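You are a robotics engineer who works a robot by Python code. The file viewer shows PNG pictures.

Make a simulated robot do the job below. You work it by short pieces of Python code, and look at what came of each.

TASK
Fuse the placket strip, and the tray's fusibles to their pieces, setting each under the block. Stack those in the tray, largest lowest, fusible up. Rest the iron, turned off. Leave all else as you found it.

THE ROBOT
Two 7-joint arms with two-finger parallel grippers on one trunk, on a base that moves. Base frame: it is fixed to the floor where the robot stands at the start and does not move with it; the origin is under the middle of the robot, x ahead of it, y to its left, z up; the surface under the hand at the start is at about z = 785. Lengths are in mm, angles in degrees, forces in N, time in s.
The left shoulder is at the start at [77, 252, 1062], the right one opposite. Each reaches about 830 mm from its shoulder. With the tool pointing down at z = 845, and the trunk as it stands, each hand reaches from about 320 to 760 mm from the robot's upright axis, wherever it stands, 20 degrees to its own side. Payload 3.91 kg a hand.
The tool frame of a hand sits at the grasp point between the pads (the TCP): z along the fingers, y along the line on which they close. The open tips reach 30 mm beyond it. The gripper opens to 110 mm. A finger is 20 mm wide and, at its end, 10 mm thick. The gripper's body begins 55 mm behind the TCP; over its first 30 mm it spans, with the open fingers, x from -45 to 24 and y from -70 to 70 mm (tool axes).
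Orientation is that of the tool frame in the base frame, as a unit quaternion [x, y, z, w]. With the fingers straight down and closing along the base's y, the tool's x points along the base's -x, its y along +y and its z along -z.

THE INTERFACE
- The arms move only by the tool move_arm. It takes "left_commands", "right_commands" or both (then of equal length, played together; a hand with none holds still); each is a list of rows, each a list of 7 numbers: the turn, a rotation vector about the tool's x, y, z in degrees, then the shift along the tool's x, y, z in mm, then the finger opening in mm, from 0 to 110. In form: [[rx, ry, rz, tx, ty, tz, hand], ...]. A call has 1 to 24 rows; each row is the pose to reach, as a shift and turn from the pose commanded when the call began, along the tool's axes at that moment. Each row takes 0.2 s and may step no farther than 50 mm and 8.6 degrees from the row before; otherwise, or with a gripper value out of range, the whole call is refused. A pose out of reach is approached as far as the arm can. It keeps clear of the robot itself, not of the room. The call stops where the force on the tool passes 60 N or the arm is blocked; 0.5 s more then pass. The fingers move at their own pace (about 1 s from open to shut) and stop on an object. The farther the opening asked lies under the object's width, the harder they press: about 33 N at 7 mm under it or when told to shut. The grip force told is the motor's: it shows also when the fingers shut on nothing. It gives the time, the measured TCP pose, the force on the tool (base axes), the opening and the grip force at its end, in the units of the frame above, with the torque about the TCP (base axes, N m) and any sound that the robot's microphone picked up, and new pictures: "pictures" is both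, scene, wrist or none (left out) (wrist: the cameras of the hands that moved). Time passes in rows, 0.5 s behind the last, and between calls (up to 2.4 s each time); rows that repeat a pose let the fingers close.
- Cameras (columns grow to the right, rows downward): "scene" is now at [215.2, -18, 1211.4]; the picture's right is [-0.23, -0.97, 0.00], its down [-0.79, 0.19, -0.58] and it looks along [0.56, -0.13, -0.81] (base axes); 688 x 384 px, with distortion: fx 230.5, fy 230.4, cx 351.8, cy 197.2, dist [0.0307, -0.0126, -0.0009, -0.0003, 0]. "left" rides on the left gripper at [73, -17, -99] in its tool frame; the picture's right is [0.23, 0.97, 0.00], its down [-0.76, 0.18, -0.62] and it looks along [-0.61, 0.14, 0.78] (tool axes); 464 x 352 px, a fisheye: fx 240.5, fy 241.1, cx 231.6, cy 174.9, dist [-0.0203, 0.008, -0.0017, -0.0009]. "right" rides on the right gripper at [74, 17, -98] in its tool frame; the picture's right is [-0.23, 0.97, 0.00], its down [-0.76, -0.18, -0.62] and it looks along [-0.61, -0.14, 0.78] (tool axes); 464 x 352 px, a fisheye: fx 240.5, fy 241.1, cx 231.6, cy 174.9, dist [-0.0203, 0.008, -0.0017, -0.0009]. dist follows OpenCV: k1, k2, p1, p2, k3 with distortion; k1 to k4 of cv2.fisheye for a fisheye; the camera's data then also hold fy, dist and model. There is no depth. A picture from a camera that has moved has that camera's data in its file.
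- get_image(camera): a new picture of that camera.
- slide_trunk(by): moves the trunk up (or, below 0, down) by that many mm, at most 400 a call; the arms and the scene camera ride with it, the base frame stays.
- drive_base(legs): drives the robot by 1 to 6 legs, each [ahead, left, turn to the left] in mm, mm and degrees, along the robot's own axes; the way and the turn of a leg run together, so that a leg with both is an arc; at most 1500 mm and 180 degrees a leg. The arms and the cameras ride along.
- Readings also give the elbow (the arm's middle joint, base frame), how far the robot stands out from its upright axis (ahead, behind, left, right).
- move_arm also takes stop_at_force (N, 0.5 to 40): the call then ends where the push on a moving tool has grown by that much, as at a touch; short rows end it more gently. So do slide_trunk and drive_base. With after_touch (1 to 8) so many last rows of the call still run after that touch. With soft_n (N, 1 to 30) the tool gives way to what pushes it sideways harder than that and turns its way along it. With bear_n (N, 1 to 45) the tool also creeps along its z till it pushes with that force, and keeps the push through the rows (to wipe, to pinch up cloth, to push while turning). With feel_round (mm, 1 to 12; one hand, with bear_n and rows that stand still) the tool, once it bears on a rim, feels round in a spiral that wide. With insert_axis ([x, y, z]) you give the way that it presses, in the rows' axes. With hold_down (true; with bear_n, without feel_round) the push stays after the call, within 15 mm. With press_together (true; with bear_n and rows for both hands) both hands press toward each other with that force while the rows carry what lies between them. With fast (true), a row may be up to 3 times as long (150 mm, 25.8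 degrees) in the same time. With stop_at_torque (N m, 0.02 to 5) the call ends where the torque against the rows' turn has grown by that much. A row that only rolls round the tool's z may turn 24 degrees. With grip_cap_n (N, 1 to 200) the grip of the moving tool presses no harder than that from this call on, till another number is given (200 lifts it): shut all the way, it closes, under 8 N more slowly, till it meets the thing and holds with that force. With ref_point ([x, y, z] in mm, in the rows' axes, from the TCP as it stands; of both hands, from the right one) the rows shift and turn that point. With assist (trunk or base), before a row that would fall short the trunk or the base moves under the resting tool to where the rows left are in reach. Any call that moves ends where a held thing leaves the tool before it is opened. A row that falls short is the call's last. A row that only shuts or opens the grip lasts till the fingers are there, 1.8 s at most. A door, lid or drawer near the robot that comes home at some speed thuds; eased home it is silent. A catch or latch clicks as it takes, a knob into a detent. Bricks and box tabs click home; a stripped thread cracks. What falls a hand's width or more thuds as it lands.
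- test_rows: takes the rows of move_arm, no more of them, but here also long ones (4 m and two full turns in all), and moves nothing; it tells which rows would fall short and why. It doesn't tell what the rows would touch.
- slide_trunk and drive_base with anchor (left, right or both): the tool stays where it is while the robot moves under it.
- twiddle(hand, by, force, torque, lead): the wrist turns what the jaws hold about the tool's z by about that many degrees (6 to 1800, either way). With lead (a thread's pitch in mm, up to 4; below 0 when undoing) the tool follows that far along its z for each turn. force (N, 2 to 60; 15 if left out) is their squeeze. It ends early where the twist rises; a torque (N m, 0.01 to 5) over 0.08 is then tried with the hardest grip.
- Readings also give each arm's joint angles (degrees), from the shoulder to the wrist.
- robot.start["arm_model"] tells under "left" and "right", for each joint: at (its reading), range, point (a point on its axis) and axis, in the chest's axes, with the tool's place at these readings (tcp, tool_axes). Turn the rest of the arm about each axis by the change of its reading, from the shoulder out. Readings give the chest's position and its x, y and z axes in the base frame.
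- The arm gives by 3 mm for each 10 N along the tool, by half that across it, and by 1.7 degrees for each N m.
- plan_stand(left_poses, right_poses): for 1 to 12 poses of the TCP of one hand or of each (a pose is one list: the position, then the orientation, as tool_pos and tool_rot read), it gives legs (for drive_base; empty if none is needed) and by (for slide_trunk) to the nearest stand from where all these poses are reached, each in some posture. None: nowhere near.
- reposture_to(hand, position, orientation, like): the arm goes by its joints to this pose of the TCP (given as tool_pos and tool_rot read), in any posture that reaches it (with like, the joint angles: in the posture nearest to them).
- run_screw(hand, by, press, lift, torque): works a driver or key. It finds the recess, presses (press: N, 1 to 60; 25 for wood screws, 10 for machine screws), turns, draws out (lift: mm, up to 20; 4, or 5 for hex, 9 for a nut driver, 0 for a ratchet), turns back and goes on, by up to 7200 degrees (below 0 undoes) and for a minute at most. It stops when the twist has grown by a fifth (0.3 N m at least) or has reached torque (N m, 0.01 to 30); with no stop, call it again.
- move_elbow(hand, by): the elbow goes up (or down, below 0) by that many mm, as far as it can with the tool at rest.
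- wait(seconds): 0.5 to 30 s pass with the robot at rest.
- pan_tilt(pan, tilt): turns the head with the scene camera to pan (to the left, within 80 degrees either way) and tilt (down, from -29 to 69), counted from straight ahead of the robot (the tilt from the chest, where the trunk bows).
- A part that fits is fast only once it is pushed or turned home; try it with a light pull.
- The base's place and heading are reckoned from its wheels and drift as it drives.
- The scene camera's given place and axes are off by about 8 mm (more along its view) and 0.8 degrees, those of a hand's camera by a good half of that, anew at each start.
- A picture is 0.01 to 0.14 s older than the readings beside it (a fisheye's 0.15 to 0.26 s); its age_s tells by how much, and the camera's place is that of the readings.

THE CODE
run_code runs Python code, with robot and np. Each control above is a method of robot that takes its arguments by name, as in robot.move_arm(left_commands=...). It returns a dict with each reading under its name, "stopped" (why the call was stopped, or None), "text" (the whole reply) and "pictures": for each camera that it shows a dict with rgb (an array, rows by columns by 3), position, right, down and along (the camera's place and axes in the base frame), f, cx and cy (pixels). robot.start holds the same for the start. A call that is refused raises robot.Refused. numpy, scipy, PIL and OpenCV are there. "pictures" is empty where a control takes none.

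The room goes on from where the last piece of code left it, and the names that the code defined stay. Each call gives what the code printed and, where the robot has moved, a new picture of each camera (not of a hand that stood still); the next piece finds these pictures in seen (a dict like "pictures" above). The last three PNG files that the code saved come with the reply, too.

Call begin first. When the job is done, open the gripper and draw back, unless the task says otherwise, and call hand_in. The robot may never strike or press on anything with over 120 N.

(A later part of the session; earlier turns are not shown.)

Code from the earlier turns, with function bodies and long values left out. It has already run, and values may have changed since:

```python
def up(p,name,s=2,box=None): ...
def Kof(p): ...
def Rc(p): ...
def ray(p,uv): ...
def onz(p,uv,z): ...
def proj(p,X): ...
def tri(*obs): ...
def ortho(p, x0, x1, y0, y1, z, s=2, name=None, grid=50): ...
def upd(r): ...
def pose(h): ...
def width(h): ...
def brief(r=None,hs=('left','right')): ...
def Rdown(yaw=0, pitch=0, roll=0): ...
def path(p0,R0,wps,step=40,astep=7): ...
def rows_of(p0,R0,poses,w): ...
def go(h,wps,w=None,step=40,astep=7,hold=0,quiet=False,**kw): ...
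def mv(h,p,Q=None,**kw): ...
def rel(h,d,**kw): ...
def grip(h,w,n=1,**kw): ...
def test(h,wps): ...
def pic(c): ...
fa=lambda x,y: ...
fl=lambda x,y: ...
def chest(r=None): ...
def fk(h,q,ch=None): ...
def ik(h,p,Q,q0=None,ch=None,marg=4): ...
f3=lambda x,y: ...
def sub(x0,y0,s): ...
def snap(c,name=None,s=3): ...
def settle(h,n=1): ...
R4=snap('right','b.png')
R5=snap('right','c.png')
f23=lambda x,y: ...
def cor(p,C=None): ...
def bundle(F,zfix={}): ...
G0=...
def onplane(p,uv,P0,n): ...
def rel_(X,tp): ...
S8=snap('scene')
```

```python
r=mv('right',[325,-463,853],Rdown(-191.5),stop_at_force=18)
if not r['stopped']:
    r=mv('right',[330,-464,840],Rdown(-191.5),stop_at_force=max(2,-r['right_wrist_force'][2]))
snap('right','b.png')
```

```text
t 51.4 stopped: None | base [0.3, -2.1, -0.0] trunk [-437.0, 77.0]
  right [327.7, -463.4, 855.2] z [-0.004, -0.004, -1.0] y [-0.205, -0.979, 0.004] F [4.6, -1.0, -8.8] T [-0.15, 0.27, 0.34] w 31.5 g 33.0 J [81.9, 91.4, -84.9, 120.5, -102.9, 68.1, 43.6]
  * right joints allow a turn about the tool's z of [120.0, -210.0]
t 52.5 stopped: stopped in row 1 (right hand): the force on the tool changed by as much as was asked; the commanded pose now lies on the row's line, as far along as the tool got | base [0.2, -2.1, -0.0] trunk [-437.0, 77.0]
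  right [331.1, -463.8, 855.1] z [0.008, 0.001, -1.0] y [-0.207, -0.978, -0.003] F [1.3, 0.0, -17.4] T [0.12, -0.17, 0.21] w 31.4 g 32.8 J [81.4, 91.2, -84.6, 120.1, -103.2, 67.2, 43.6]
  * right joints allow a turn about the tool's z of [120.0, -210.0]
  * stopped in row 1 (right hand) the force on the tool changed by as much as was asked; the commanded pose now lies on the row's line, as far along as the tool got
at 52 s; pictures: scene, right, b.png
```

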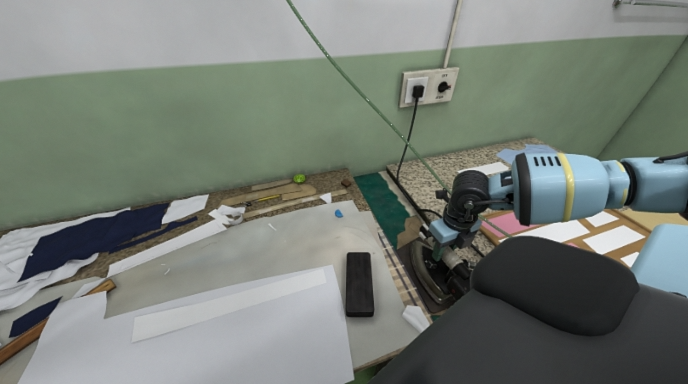

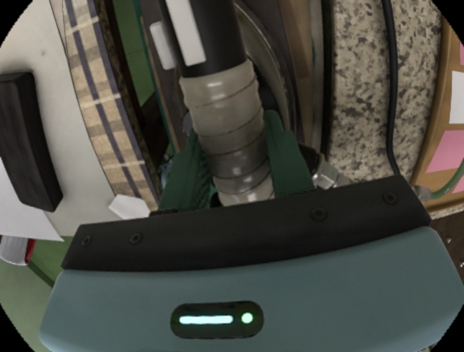

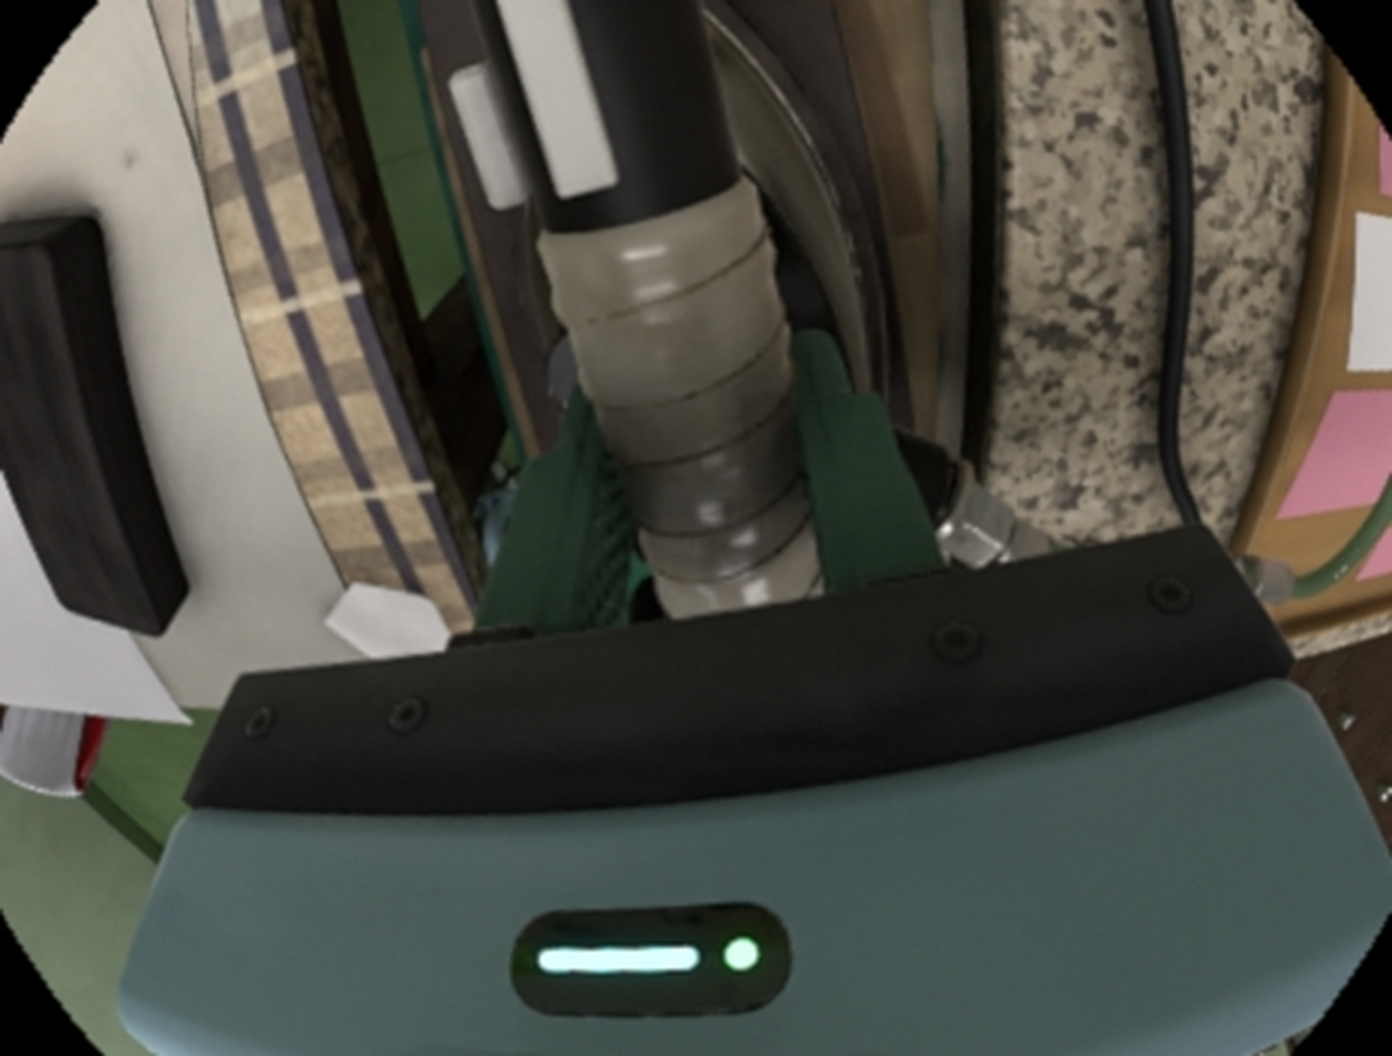

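```python
rel('right',[0,0,-2],hold=1)
grip('right',60)
IRON_REST=pose('right')
rel('right',[0,0,110],hold=1)
R11=snap('right','b.png'); S9=snap('scene'); up(S9,'a.png',5,(360,140,620,340))
```

```text
t 52.9 stopped: None | base [0.3, -2.1, -0.0] trunk [-437.0, 77.0]
  right [331.4, -464.0, 854.7] z [0.002, 0.004, -1.0] y [-0.207, -0.978, -0.004] F [3.1, 1.8, -13.7] T [0.15, -0.03, 0.2] w 31.4 g 33.3 J [81.4, 91.1, -84.6, 119.8, -102.9, 67.3, 43.3]
  * right joints allow a turn about the tool's z of [120.0, -210.0]
t 55.4 stopped: None | base [0.3, -2.1, -0.0] trunk [-437.0, 77.0]
  right [331.1, -463.3, 855.2] z [0.006, 0.001, -1.0] y [-0.209, -0.978, -0.003] F [0.4, -0.6, -0.5] T [0.01, 0.02, -0.02] w 60.4 g 0.0 J [81.2, 91.0, -84.3, 119.9, -103.2, 67.4, 43.5]
  * left_mean force [-0.23, -0.02, -0.12]
  * right_mean force [0.09, 0.06, -3.14]
  * right joints allow a turn about the tool's z of [120.0, -210.0]
t 56.6 stopped: None | base [0.3, -2.1, -0.0] trunk [-437.0, 77.0]
  right [333.7, -464.6, 960.9] z [0.006, 0.001, -1.0] y [-0.207, -0.978, -0.003] F [-1.1, -0.7, -0.6] T [-0.05, -0.03, 0.04] w 60.4 g 0.1 J [88.0, 96.1, -72.3, 124.7, -91.9, 82.8, 41.0]
  * right joints allow a turn about the tool's z of [130.0, -210.0]
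at 57 s; pictures: scene, right, b.png, a.png
```

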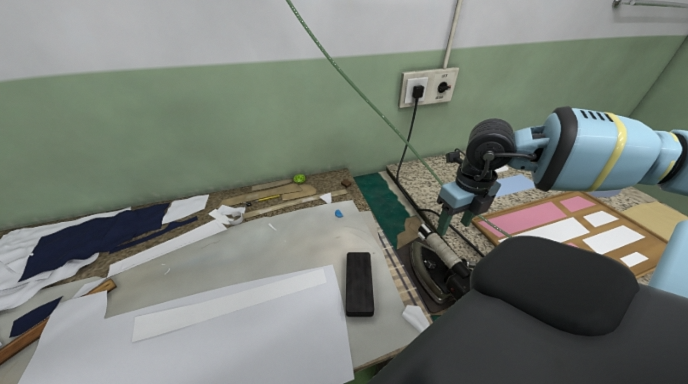

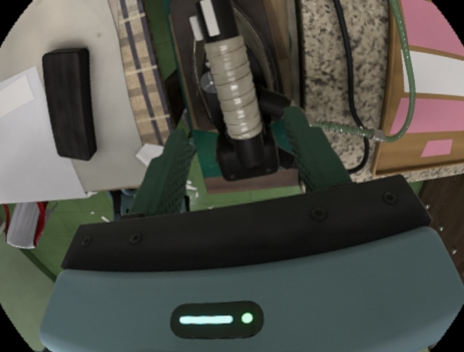

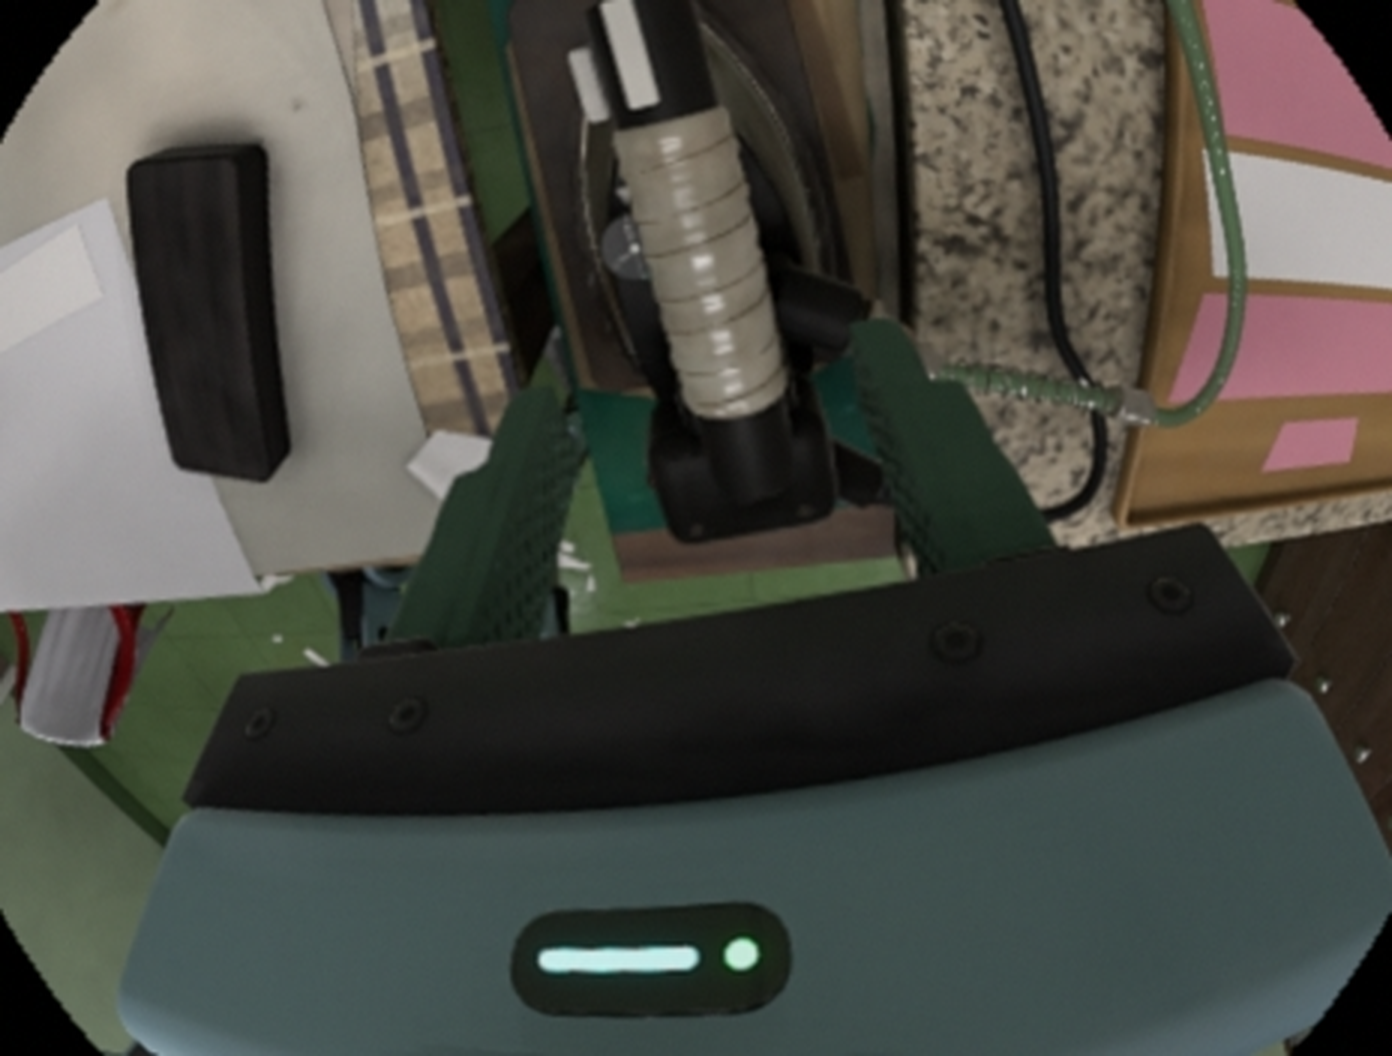

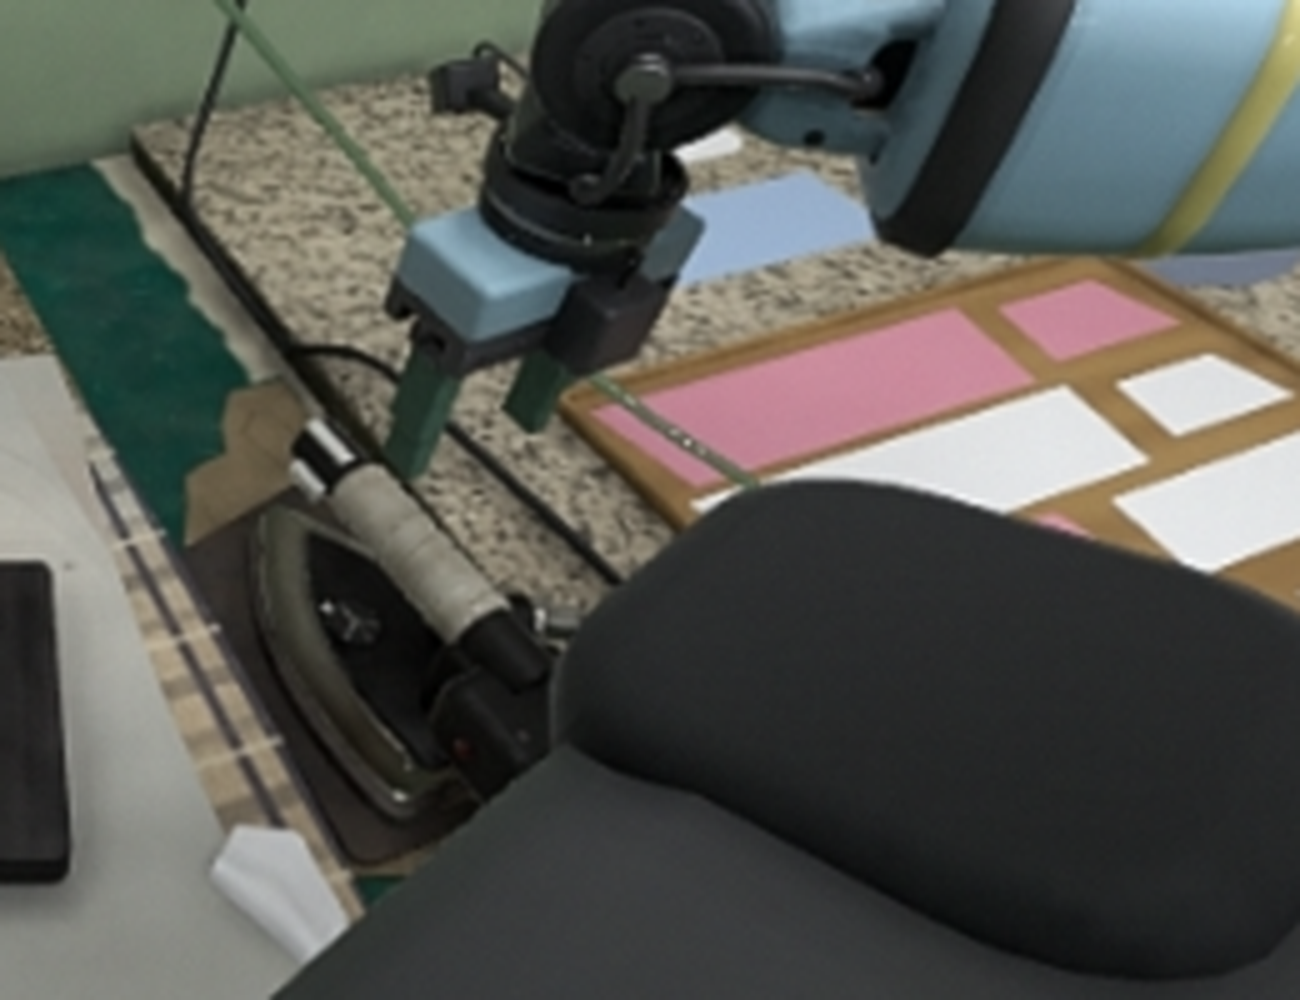

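```python
DIAL=np.array([334.6,-433.2,805])
go('right',[([333,-445,960],Rdown(-150)),([330,-455,925],Rdown(-101))],w=80,hold=2)
R12=snap('right','a.png')
def crop(p,X,half,name,s=None):
    u,v=proj(cor(p),X)[0]; u,v=int(u),int(v); s=s or 900/(2*half); up(p,name,s,(u-half,v-half,u+half,v+half)); return sub(u-half,v-half,s)
crop(R12,DIAL,45,'b.png')
```

```text
t 59.6 stopped: None | base [0.3, -2.1, -0.0] trunk [-437.0, 77.0]
  right [325.9, -455.2, 924.9] z [-0.006, -0.002, -1.0] y [0.982, -0.189, -0.005] F [-0.1, -0.3, 0.4] T [0.01, -0.01, 0.0] w 80.4 g 0.1 J [80.1, 94.8, -71.4, 125.4, -95.9, 77.6, -47.4]
  * left_mean force [0.16, -0.22, 0.37]
  * right_mean force [0.15, 0.26, -0.29]
  * right joints allow a turn about the tool's z of [220.0, -120.0]
at 60 s; pictures: scene, right, a.png, b.png
```

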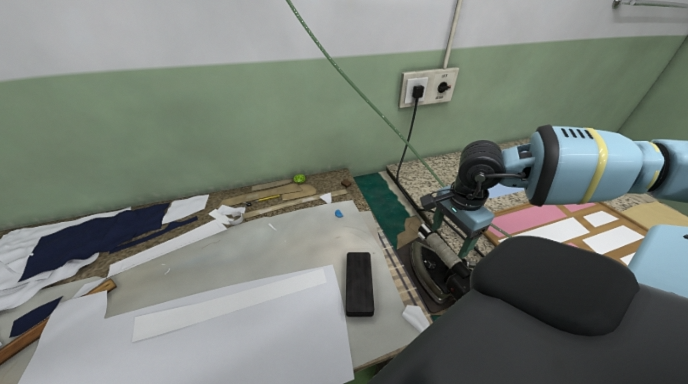

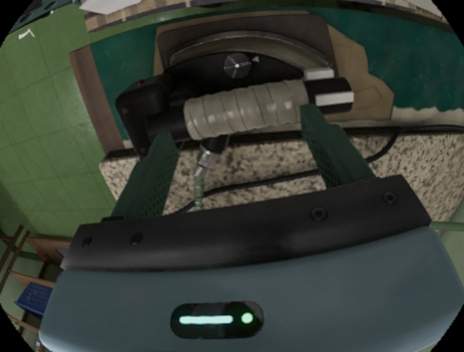

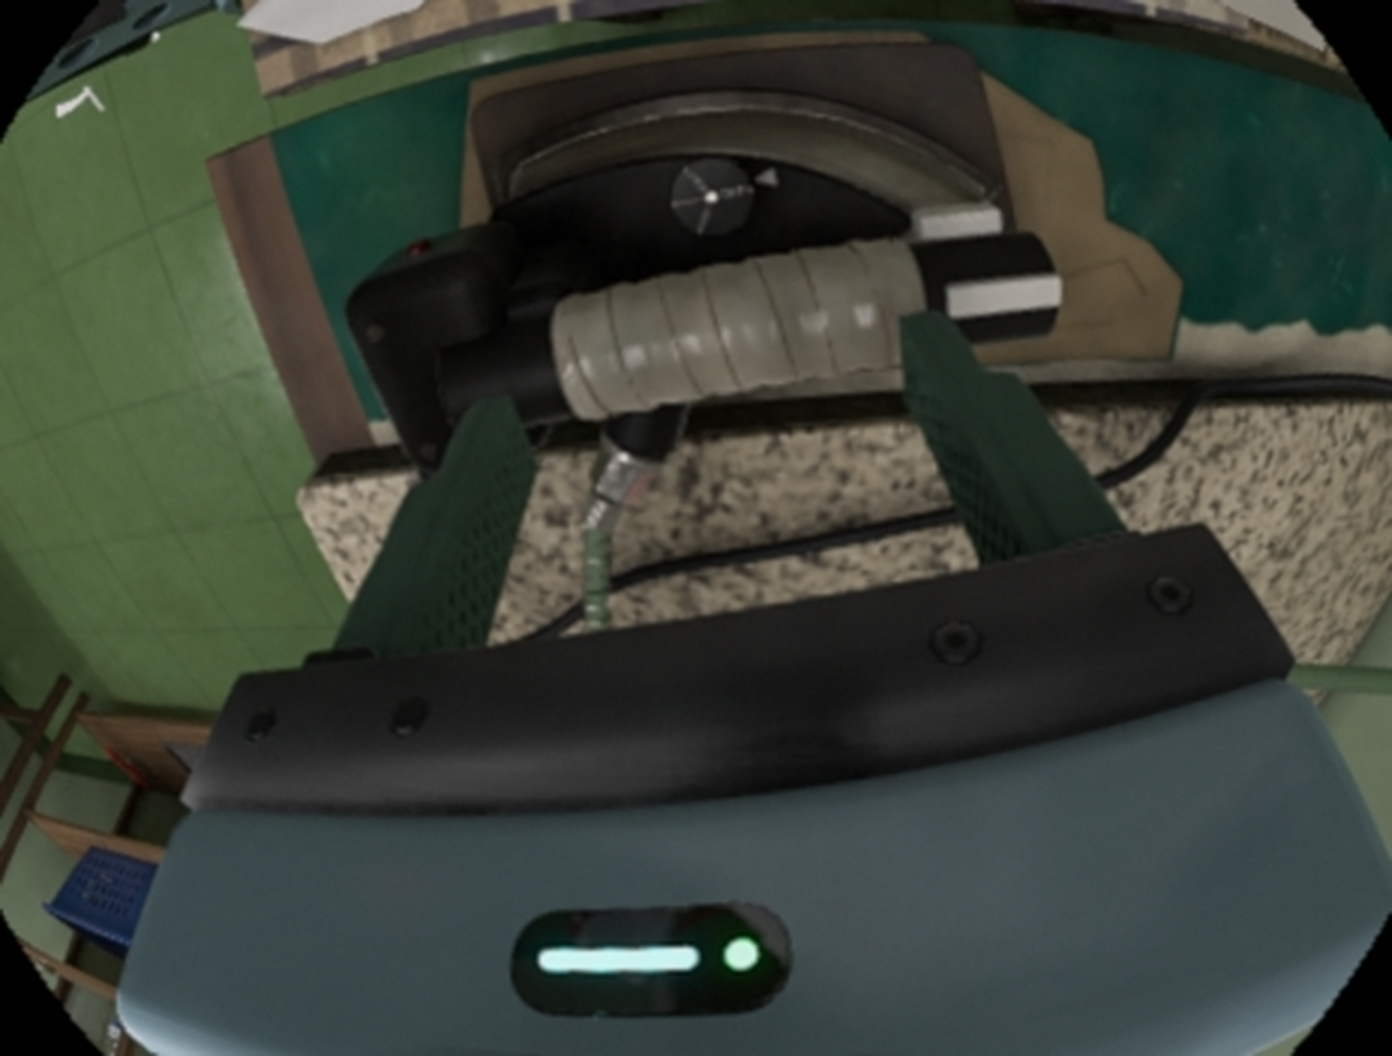

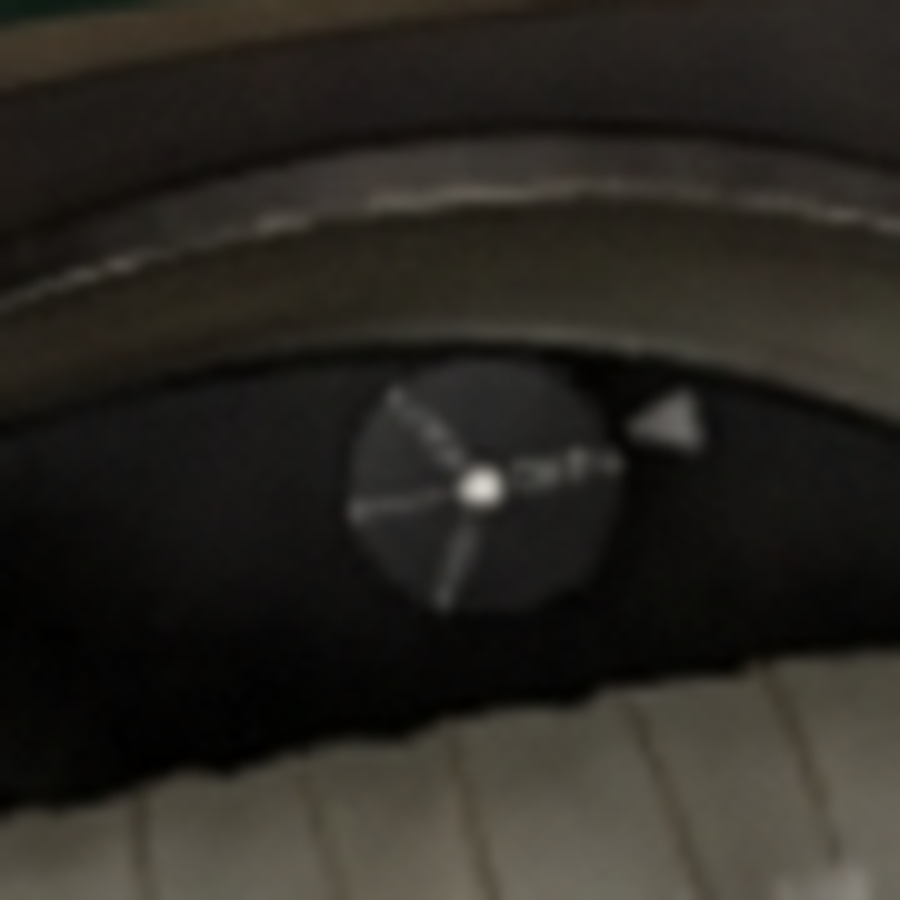

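```python
r=upd(robot.pan_tilt(pan=30,tilt=10)); V1=snap('scene','a.png',2.2)
r=upd(robot.pan_tilt(pan=75,tilt=10)); V2=snap('scene','b.png',2.2)
r=upd(robot.pan_tilt(pan=-25,tilt=-10)); V3=snap('scene','c.png',2.2)
```

```text
at 65 s; pictures: scene, a.png, b.png, c.png
```

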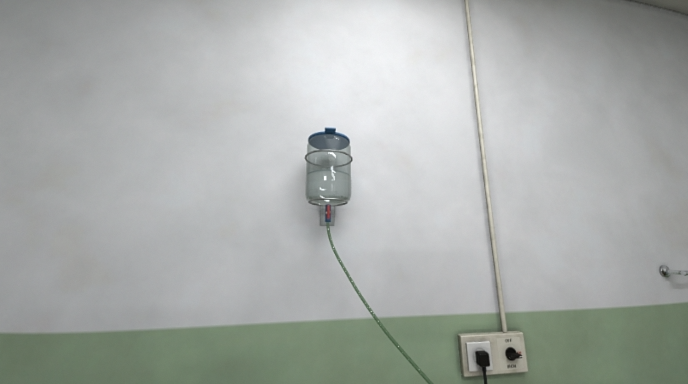

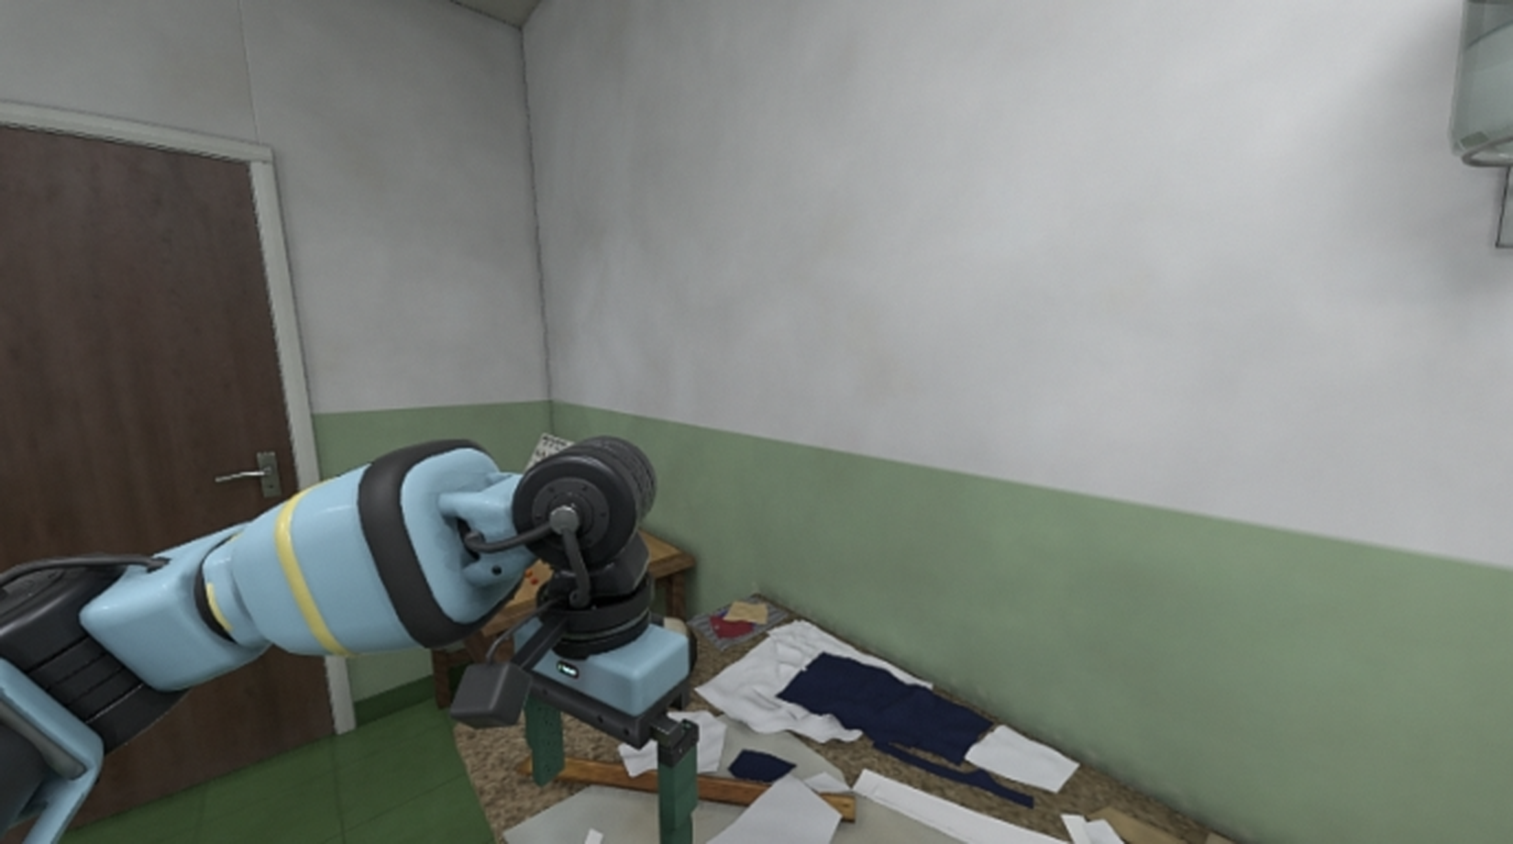

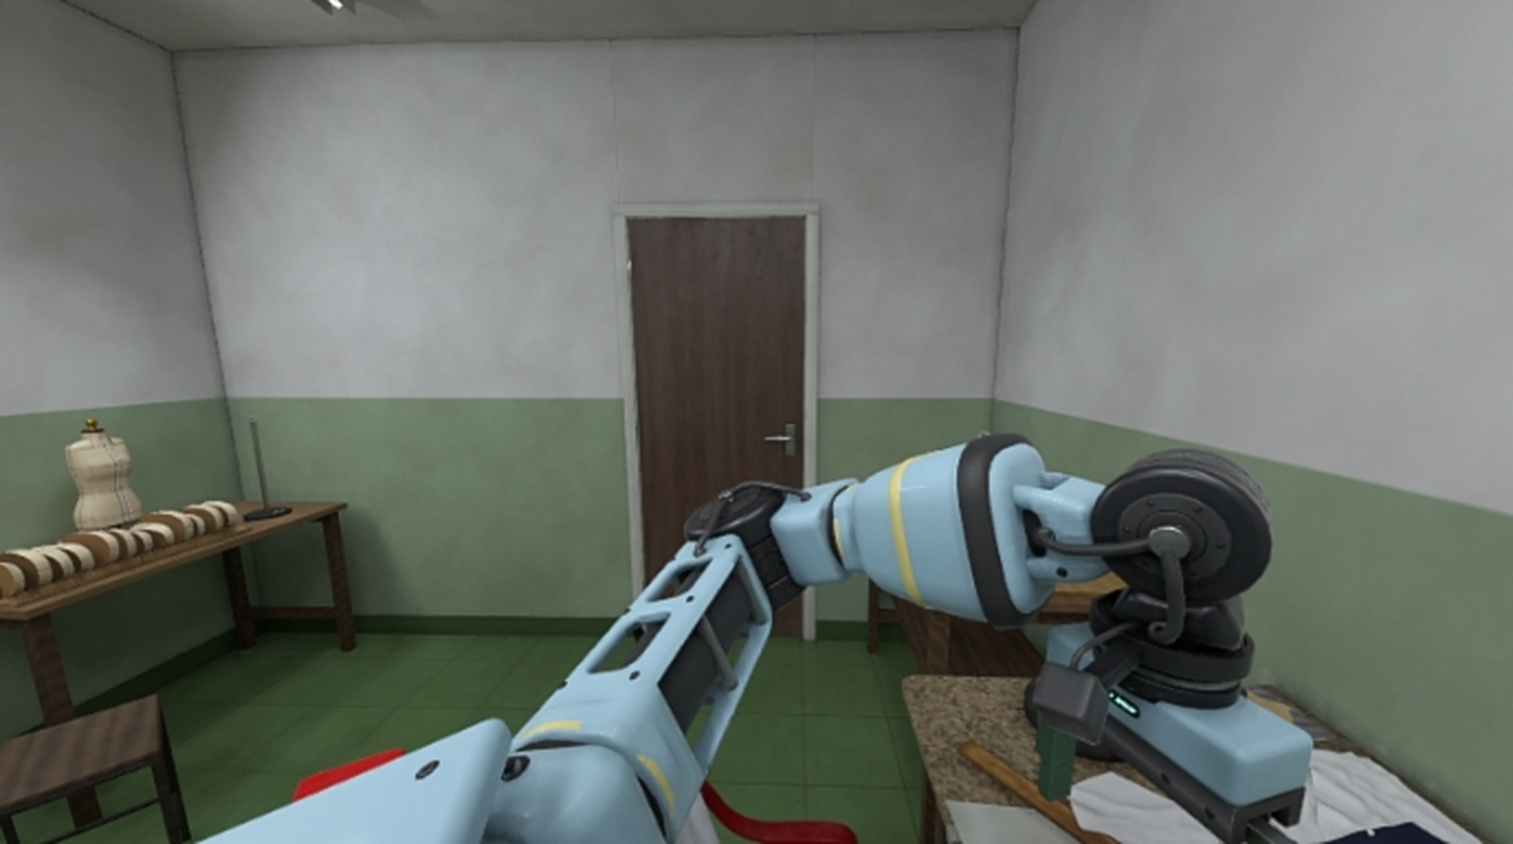

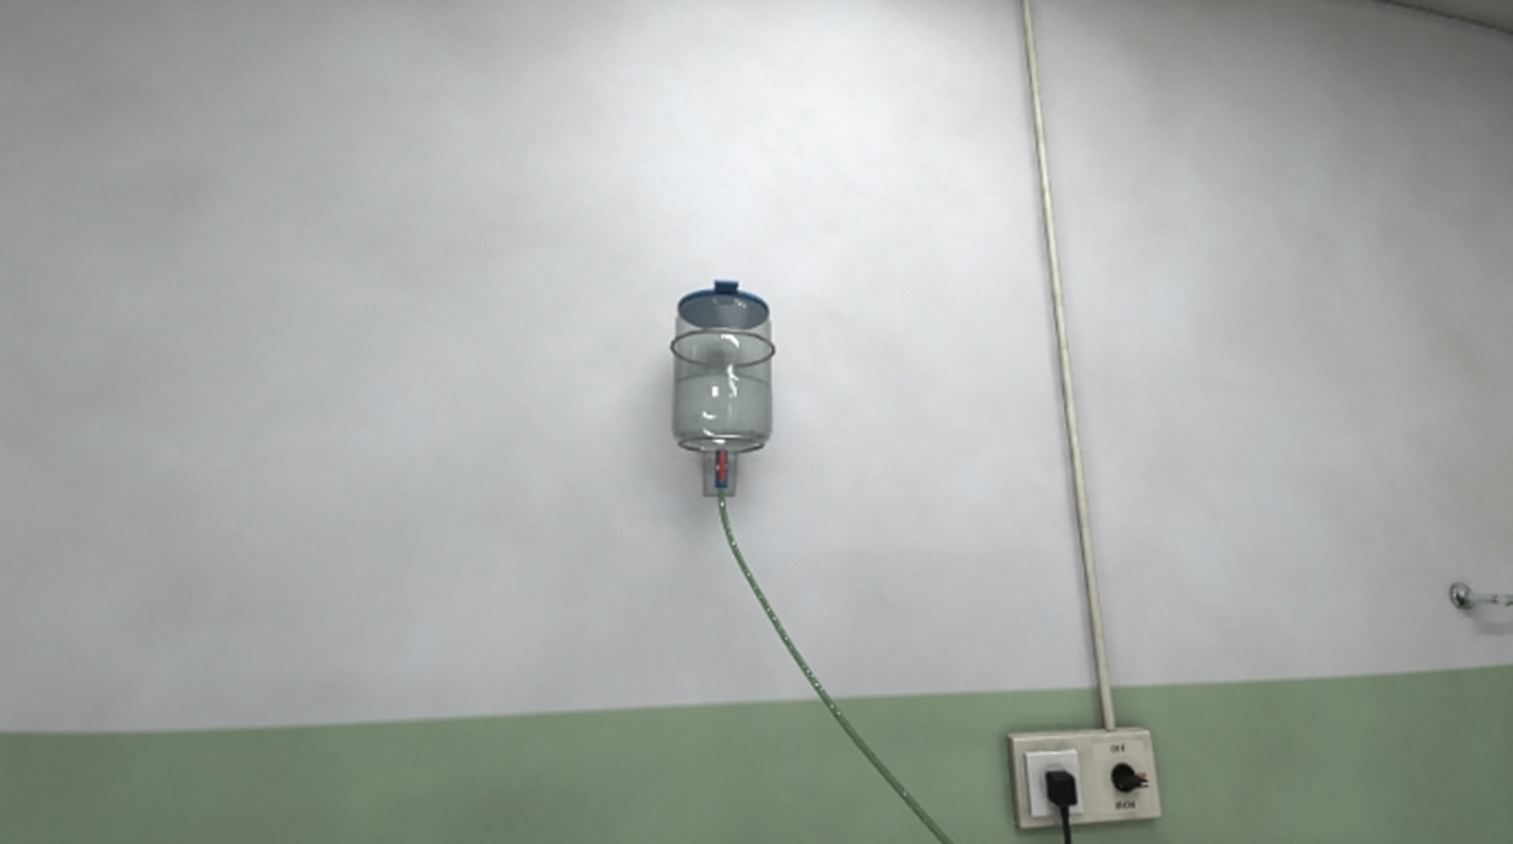

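```python
def toolfor_cam(h,campos,Q):
    off={'right':np.array([74,17,-98.]),'left':np.array([73,-17,-99.])}[h]
    return np.array(campos)-Q.apply(off)
fw=np.array([np.cos(np.radians(-12)),np.sin(np.radians(-12)),0]); rt=np.array([fw[1],-fw[0],0])
H0=IRON_REST[0].copy()
# camera pose in tool frame after correction
c=cor(R12); print(R12['tq'].inv().apply(c['position']-R12['tp']))
tgt=H0+fw*2+rt*42; 
mv('right',np.r_[tgt[:2],925],Rdown(-102),w=0,hold=3,quiet=True)
r=mv('right',np.r_[tgt[:2],850],Rdown(-102),stop_at_force=3,hold=2)
R13=snap('right','a.png'); crop(R13,DIAL,45,'b.png')
```

```text
[  70.7   13.8 -105.7]
t 69.7 stopped: None | base [0.3, -2.1, -0.0] trunk [-433.0, 82.0]
  right [324.4, -503.2, 850.2] z [-0.003, 0.0, -1.0] y [0.979, -0.205, -0.003] F [0.3, 0.4, 0.5] T [-0.01, 0.02, -0.02] w 0.0 g 26.0 J [73.2, 94.5, -77.1, 115.4, -99.5, 64.7, -54.7]
  * left_mean force [0.42, 0.6, -0.13]
  * right_mean force [0.24, 0.52, -0.38]
  * right joints allow a turn about the tool's z of [220.0, -110.0]
at 70 s; pictures: scene, right, a.png, b.png
```

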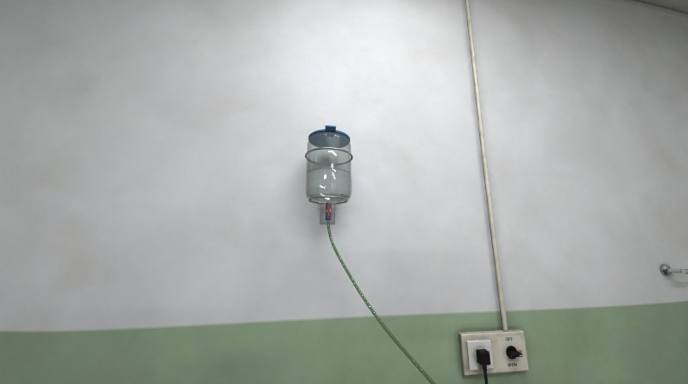

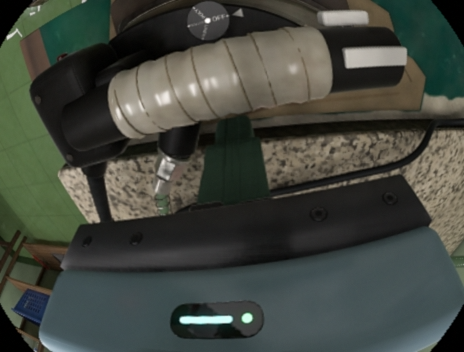

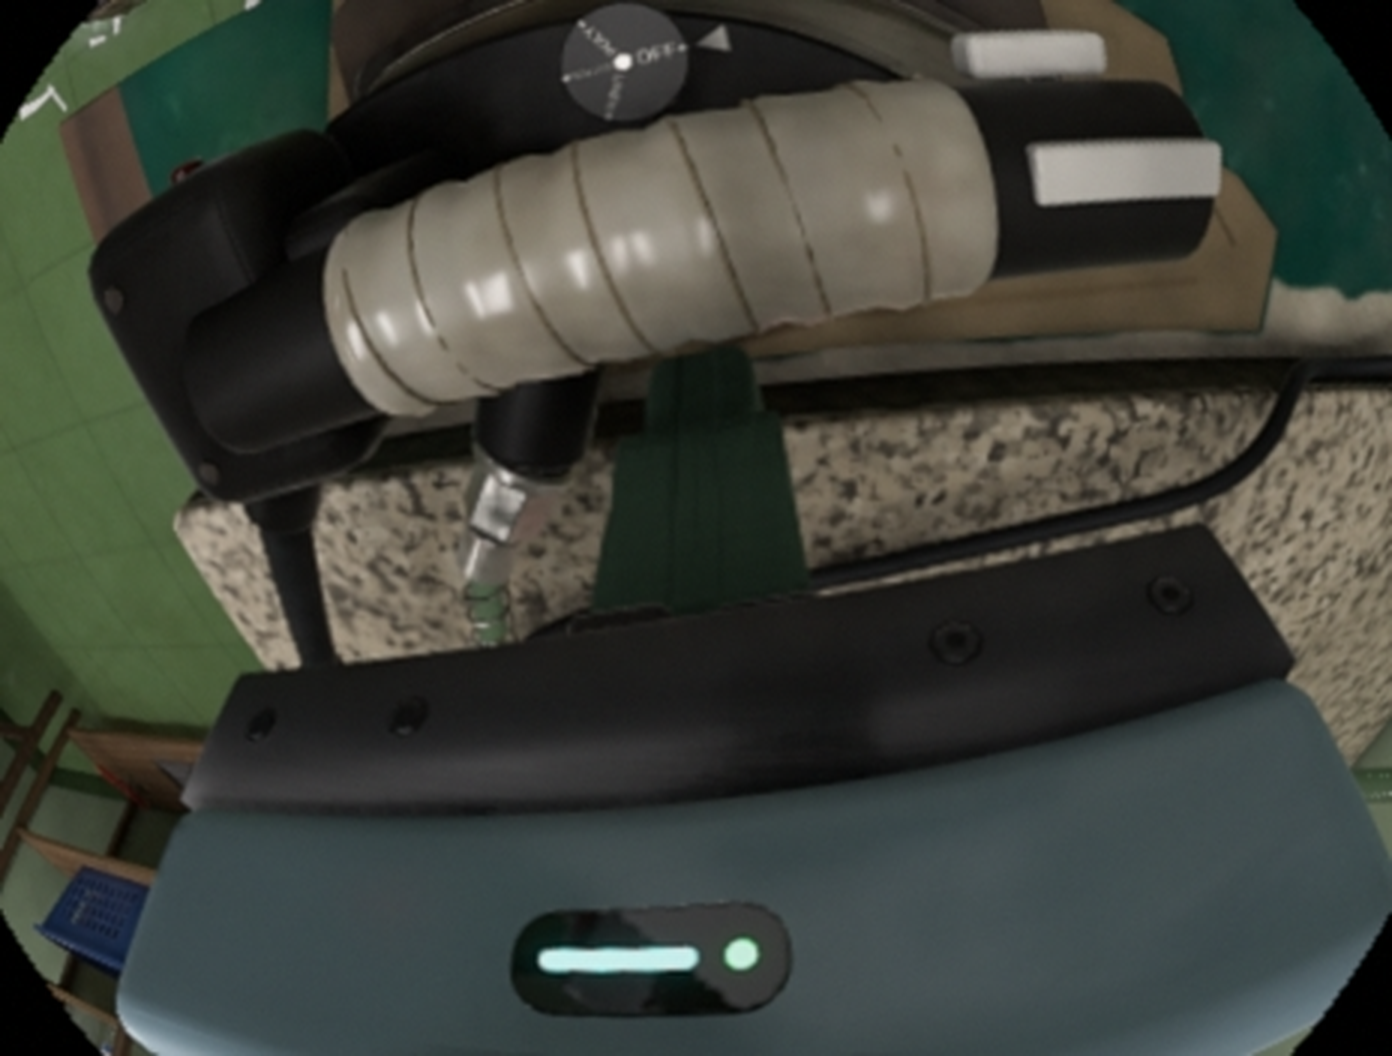

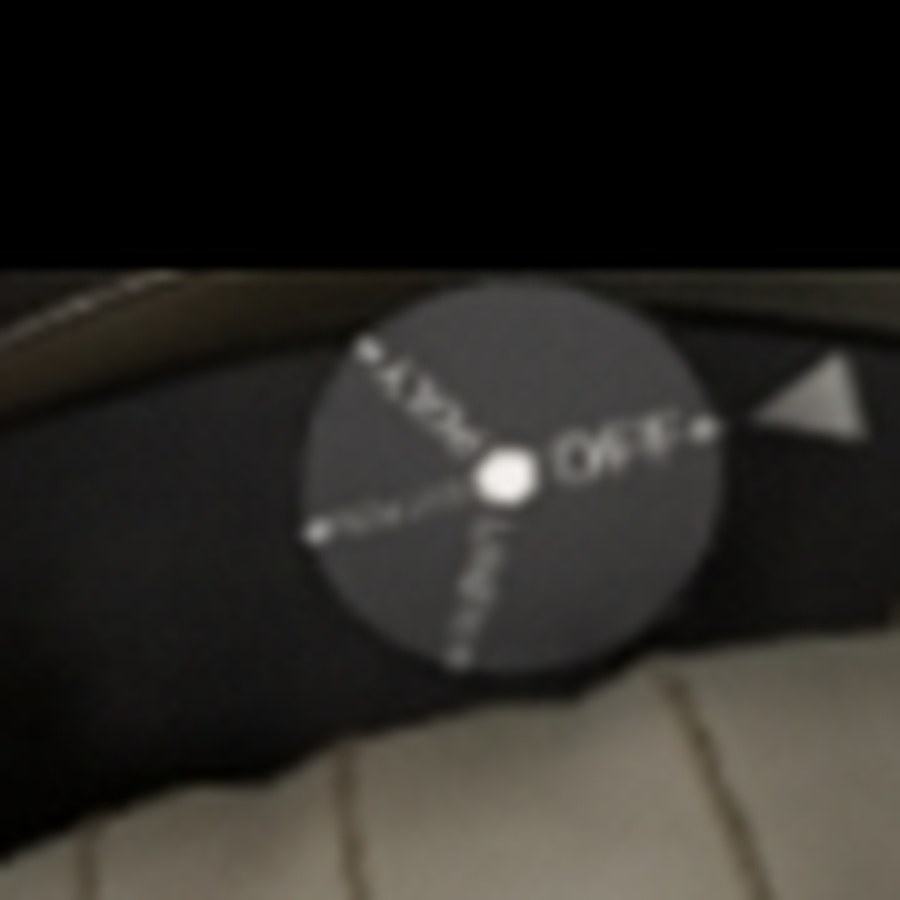

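```python
d13=crop(R13,DIAL,45,'b.png'); 
print('dial',tri((cor(R13),d13(505,477)),(cor(R12),f3(711,197)),(cor(R11),f3(637,248))))
rel('right',[0,0,110],quiet=True)
mv('left',[480,330,1080],Rdown(40,30),hold=2); L2=snap('left','a.png')
mv('left',[560,230,900],Rdown(-17,0),hold=2); L3=snap('left','b.png')
r=upd(robot.pan_tilt(pan=50,tilt=15)); V4=snap('scene','c.png',2.2)
```

```text
dial (array([ 335.7, -436.4,  800.3]), [1.3, 1.4, 1.1])
t 73.1 stopped: None | base [0.3, -2.1, -0.0] trunk [-433.0, 82.0]
  left [478.8, 329.7, 1080.8] z [0.383, 0.319, -0.867] y [-0.645, 0.764, -0.004] F [0.5, 0.1, -0.5] T [-0.02, -0.01, 0.01] w 109.9 g 0.1 J [125.9, 60.6, -91.4, 122.8, -109.2, 100.3, -81.2]
  * left_mean force [-0.05, 0.36, -0.09]
  * right_mean force [0.06, -0.1, -0.04]
  * left joints allow a turn about the tool's z of [90.0, -260.0]
t 75.7 stopped: None | base [0.3, -2.1, -0.0] trunk [-433.0, 82.0]
  left [560.4, 231.4, 899.6] z [-0.002, -0.002, -1.0] y [0.293, 0.956, -0.002] F [-0.4, 0.4, -0.2] T [0.0, 0.02, 0.0] w 109.9 g 0.3 J [106.9, 37.8, -95.3, 84.3, -93.7, 80.7, -150.1]
  * left_mean force [0.0, -0.39, -0.27]
  * right_mean force [-0.31, 0.38, -0.26]
  * left joints allow a turn about the tool's z of [20.0, -320.0]
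at 78 s; pictures: scene, right, left, a.png, b.png, c.png
```

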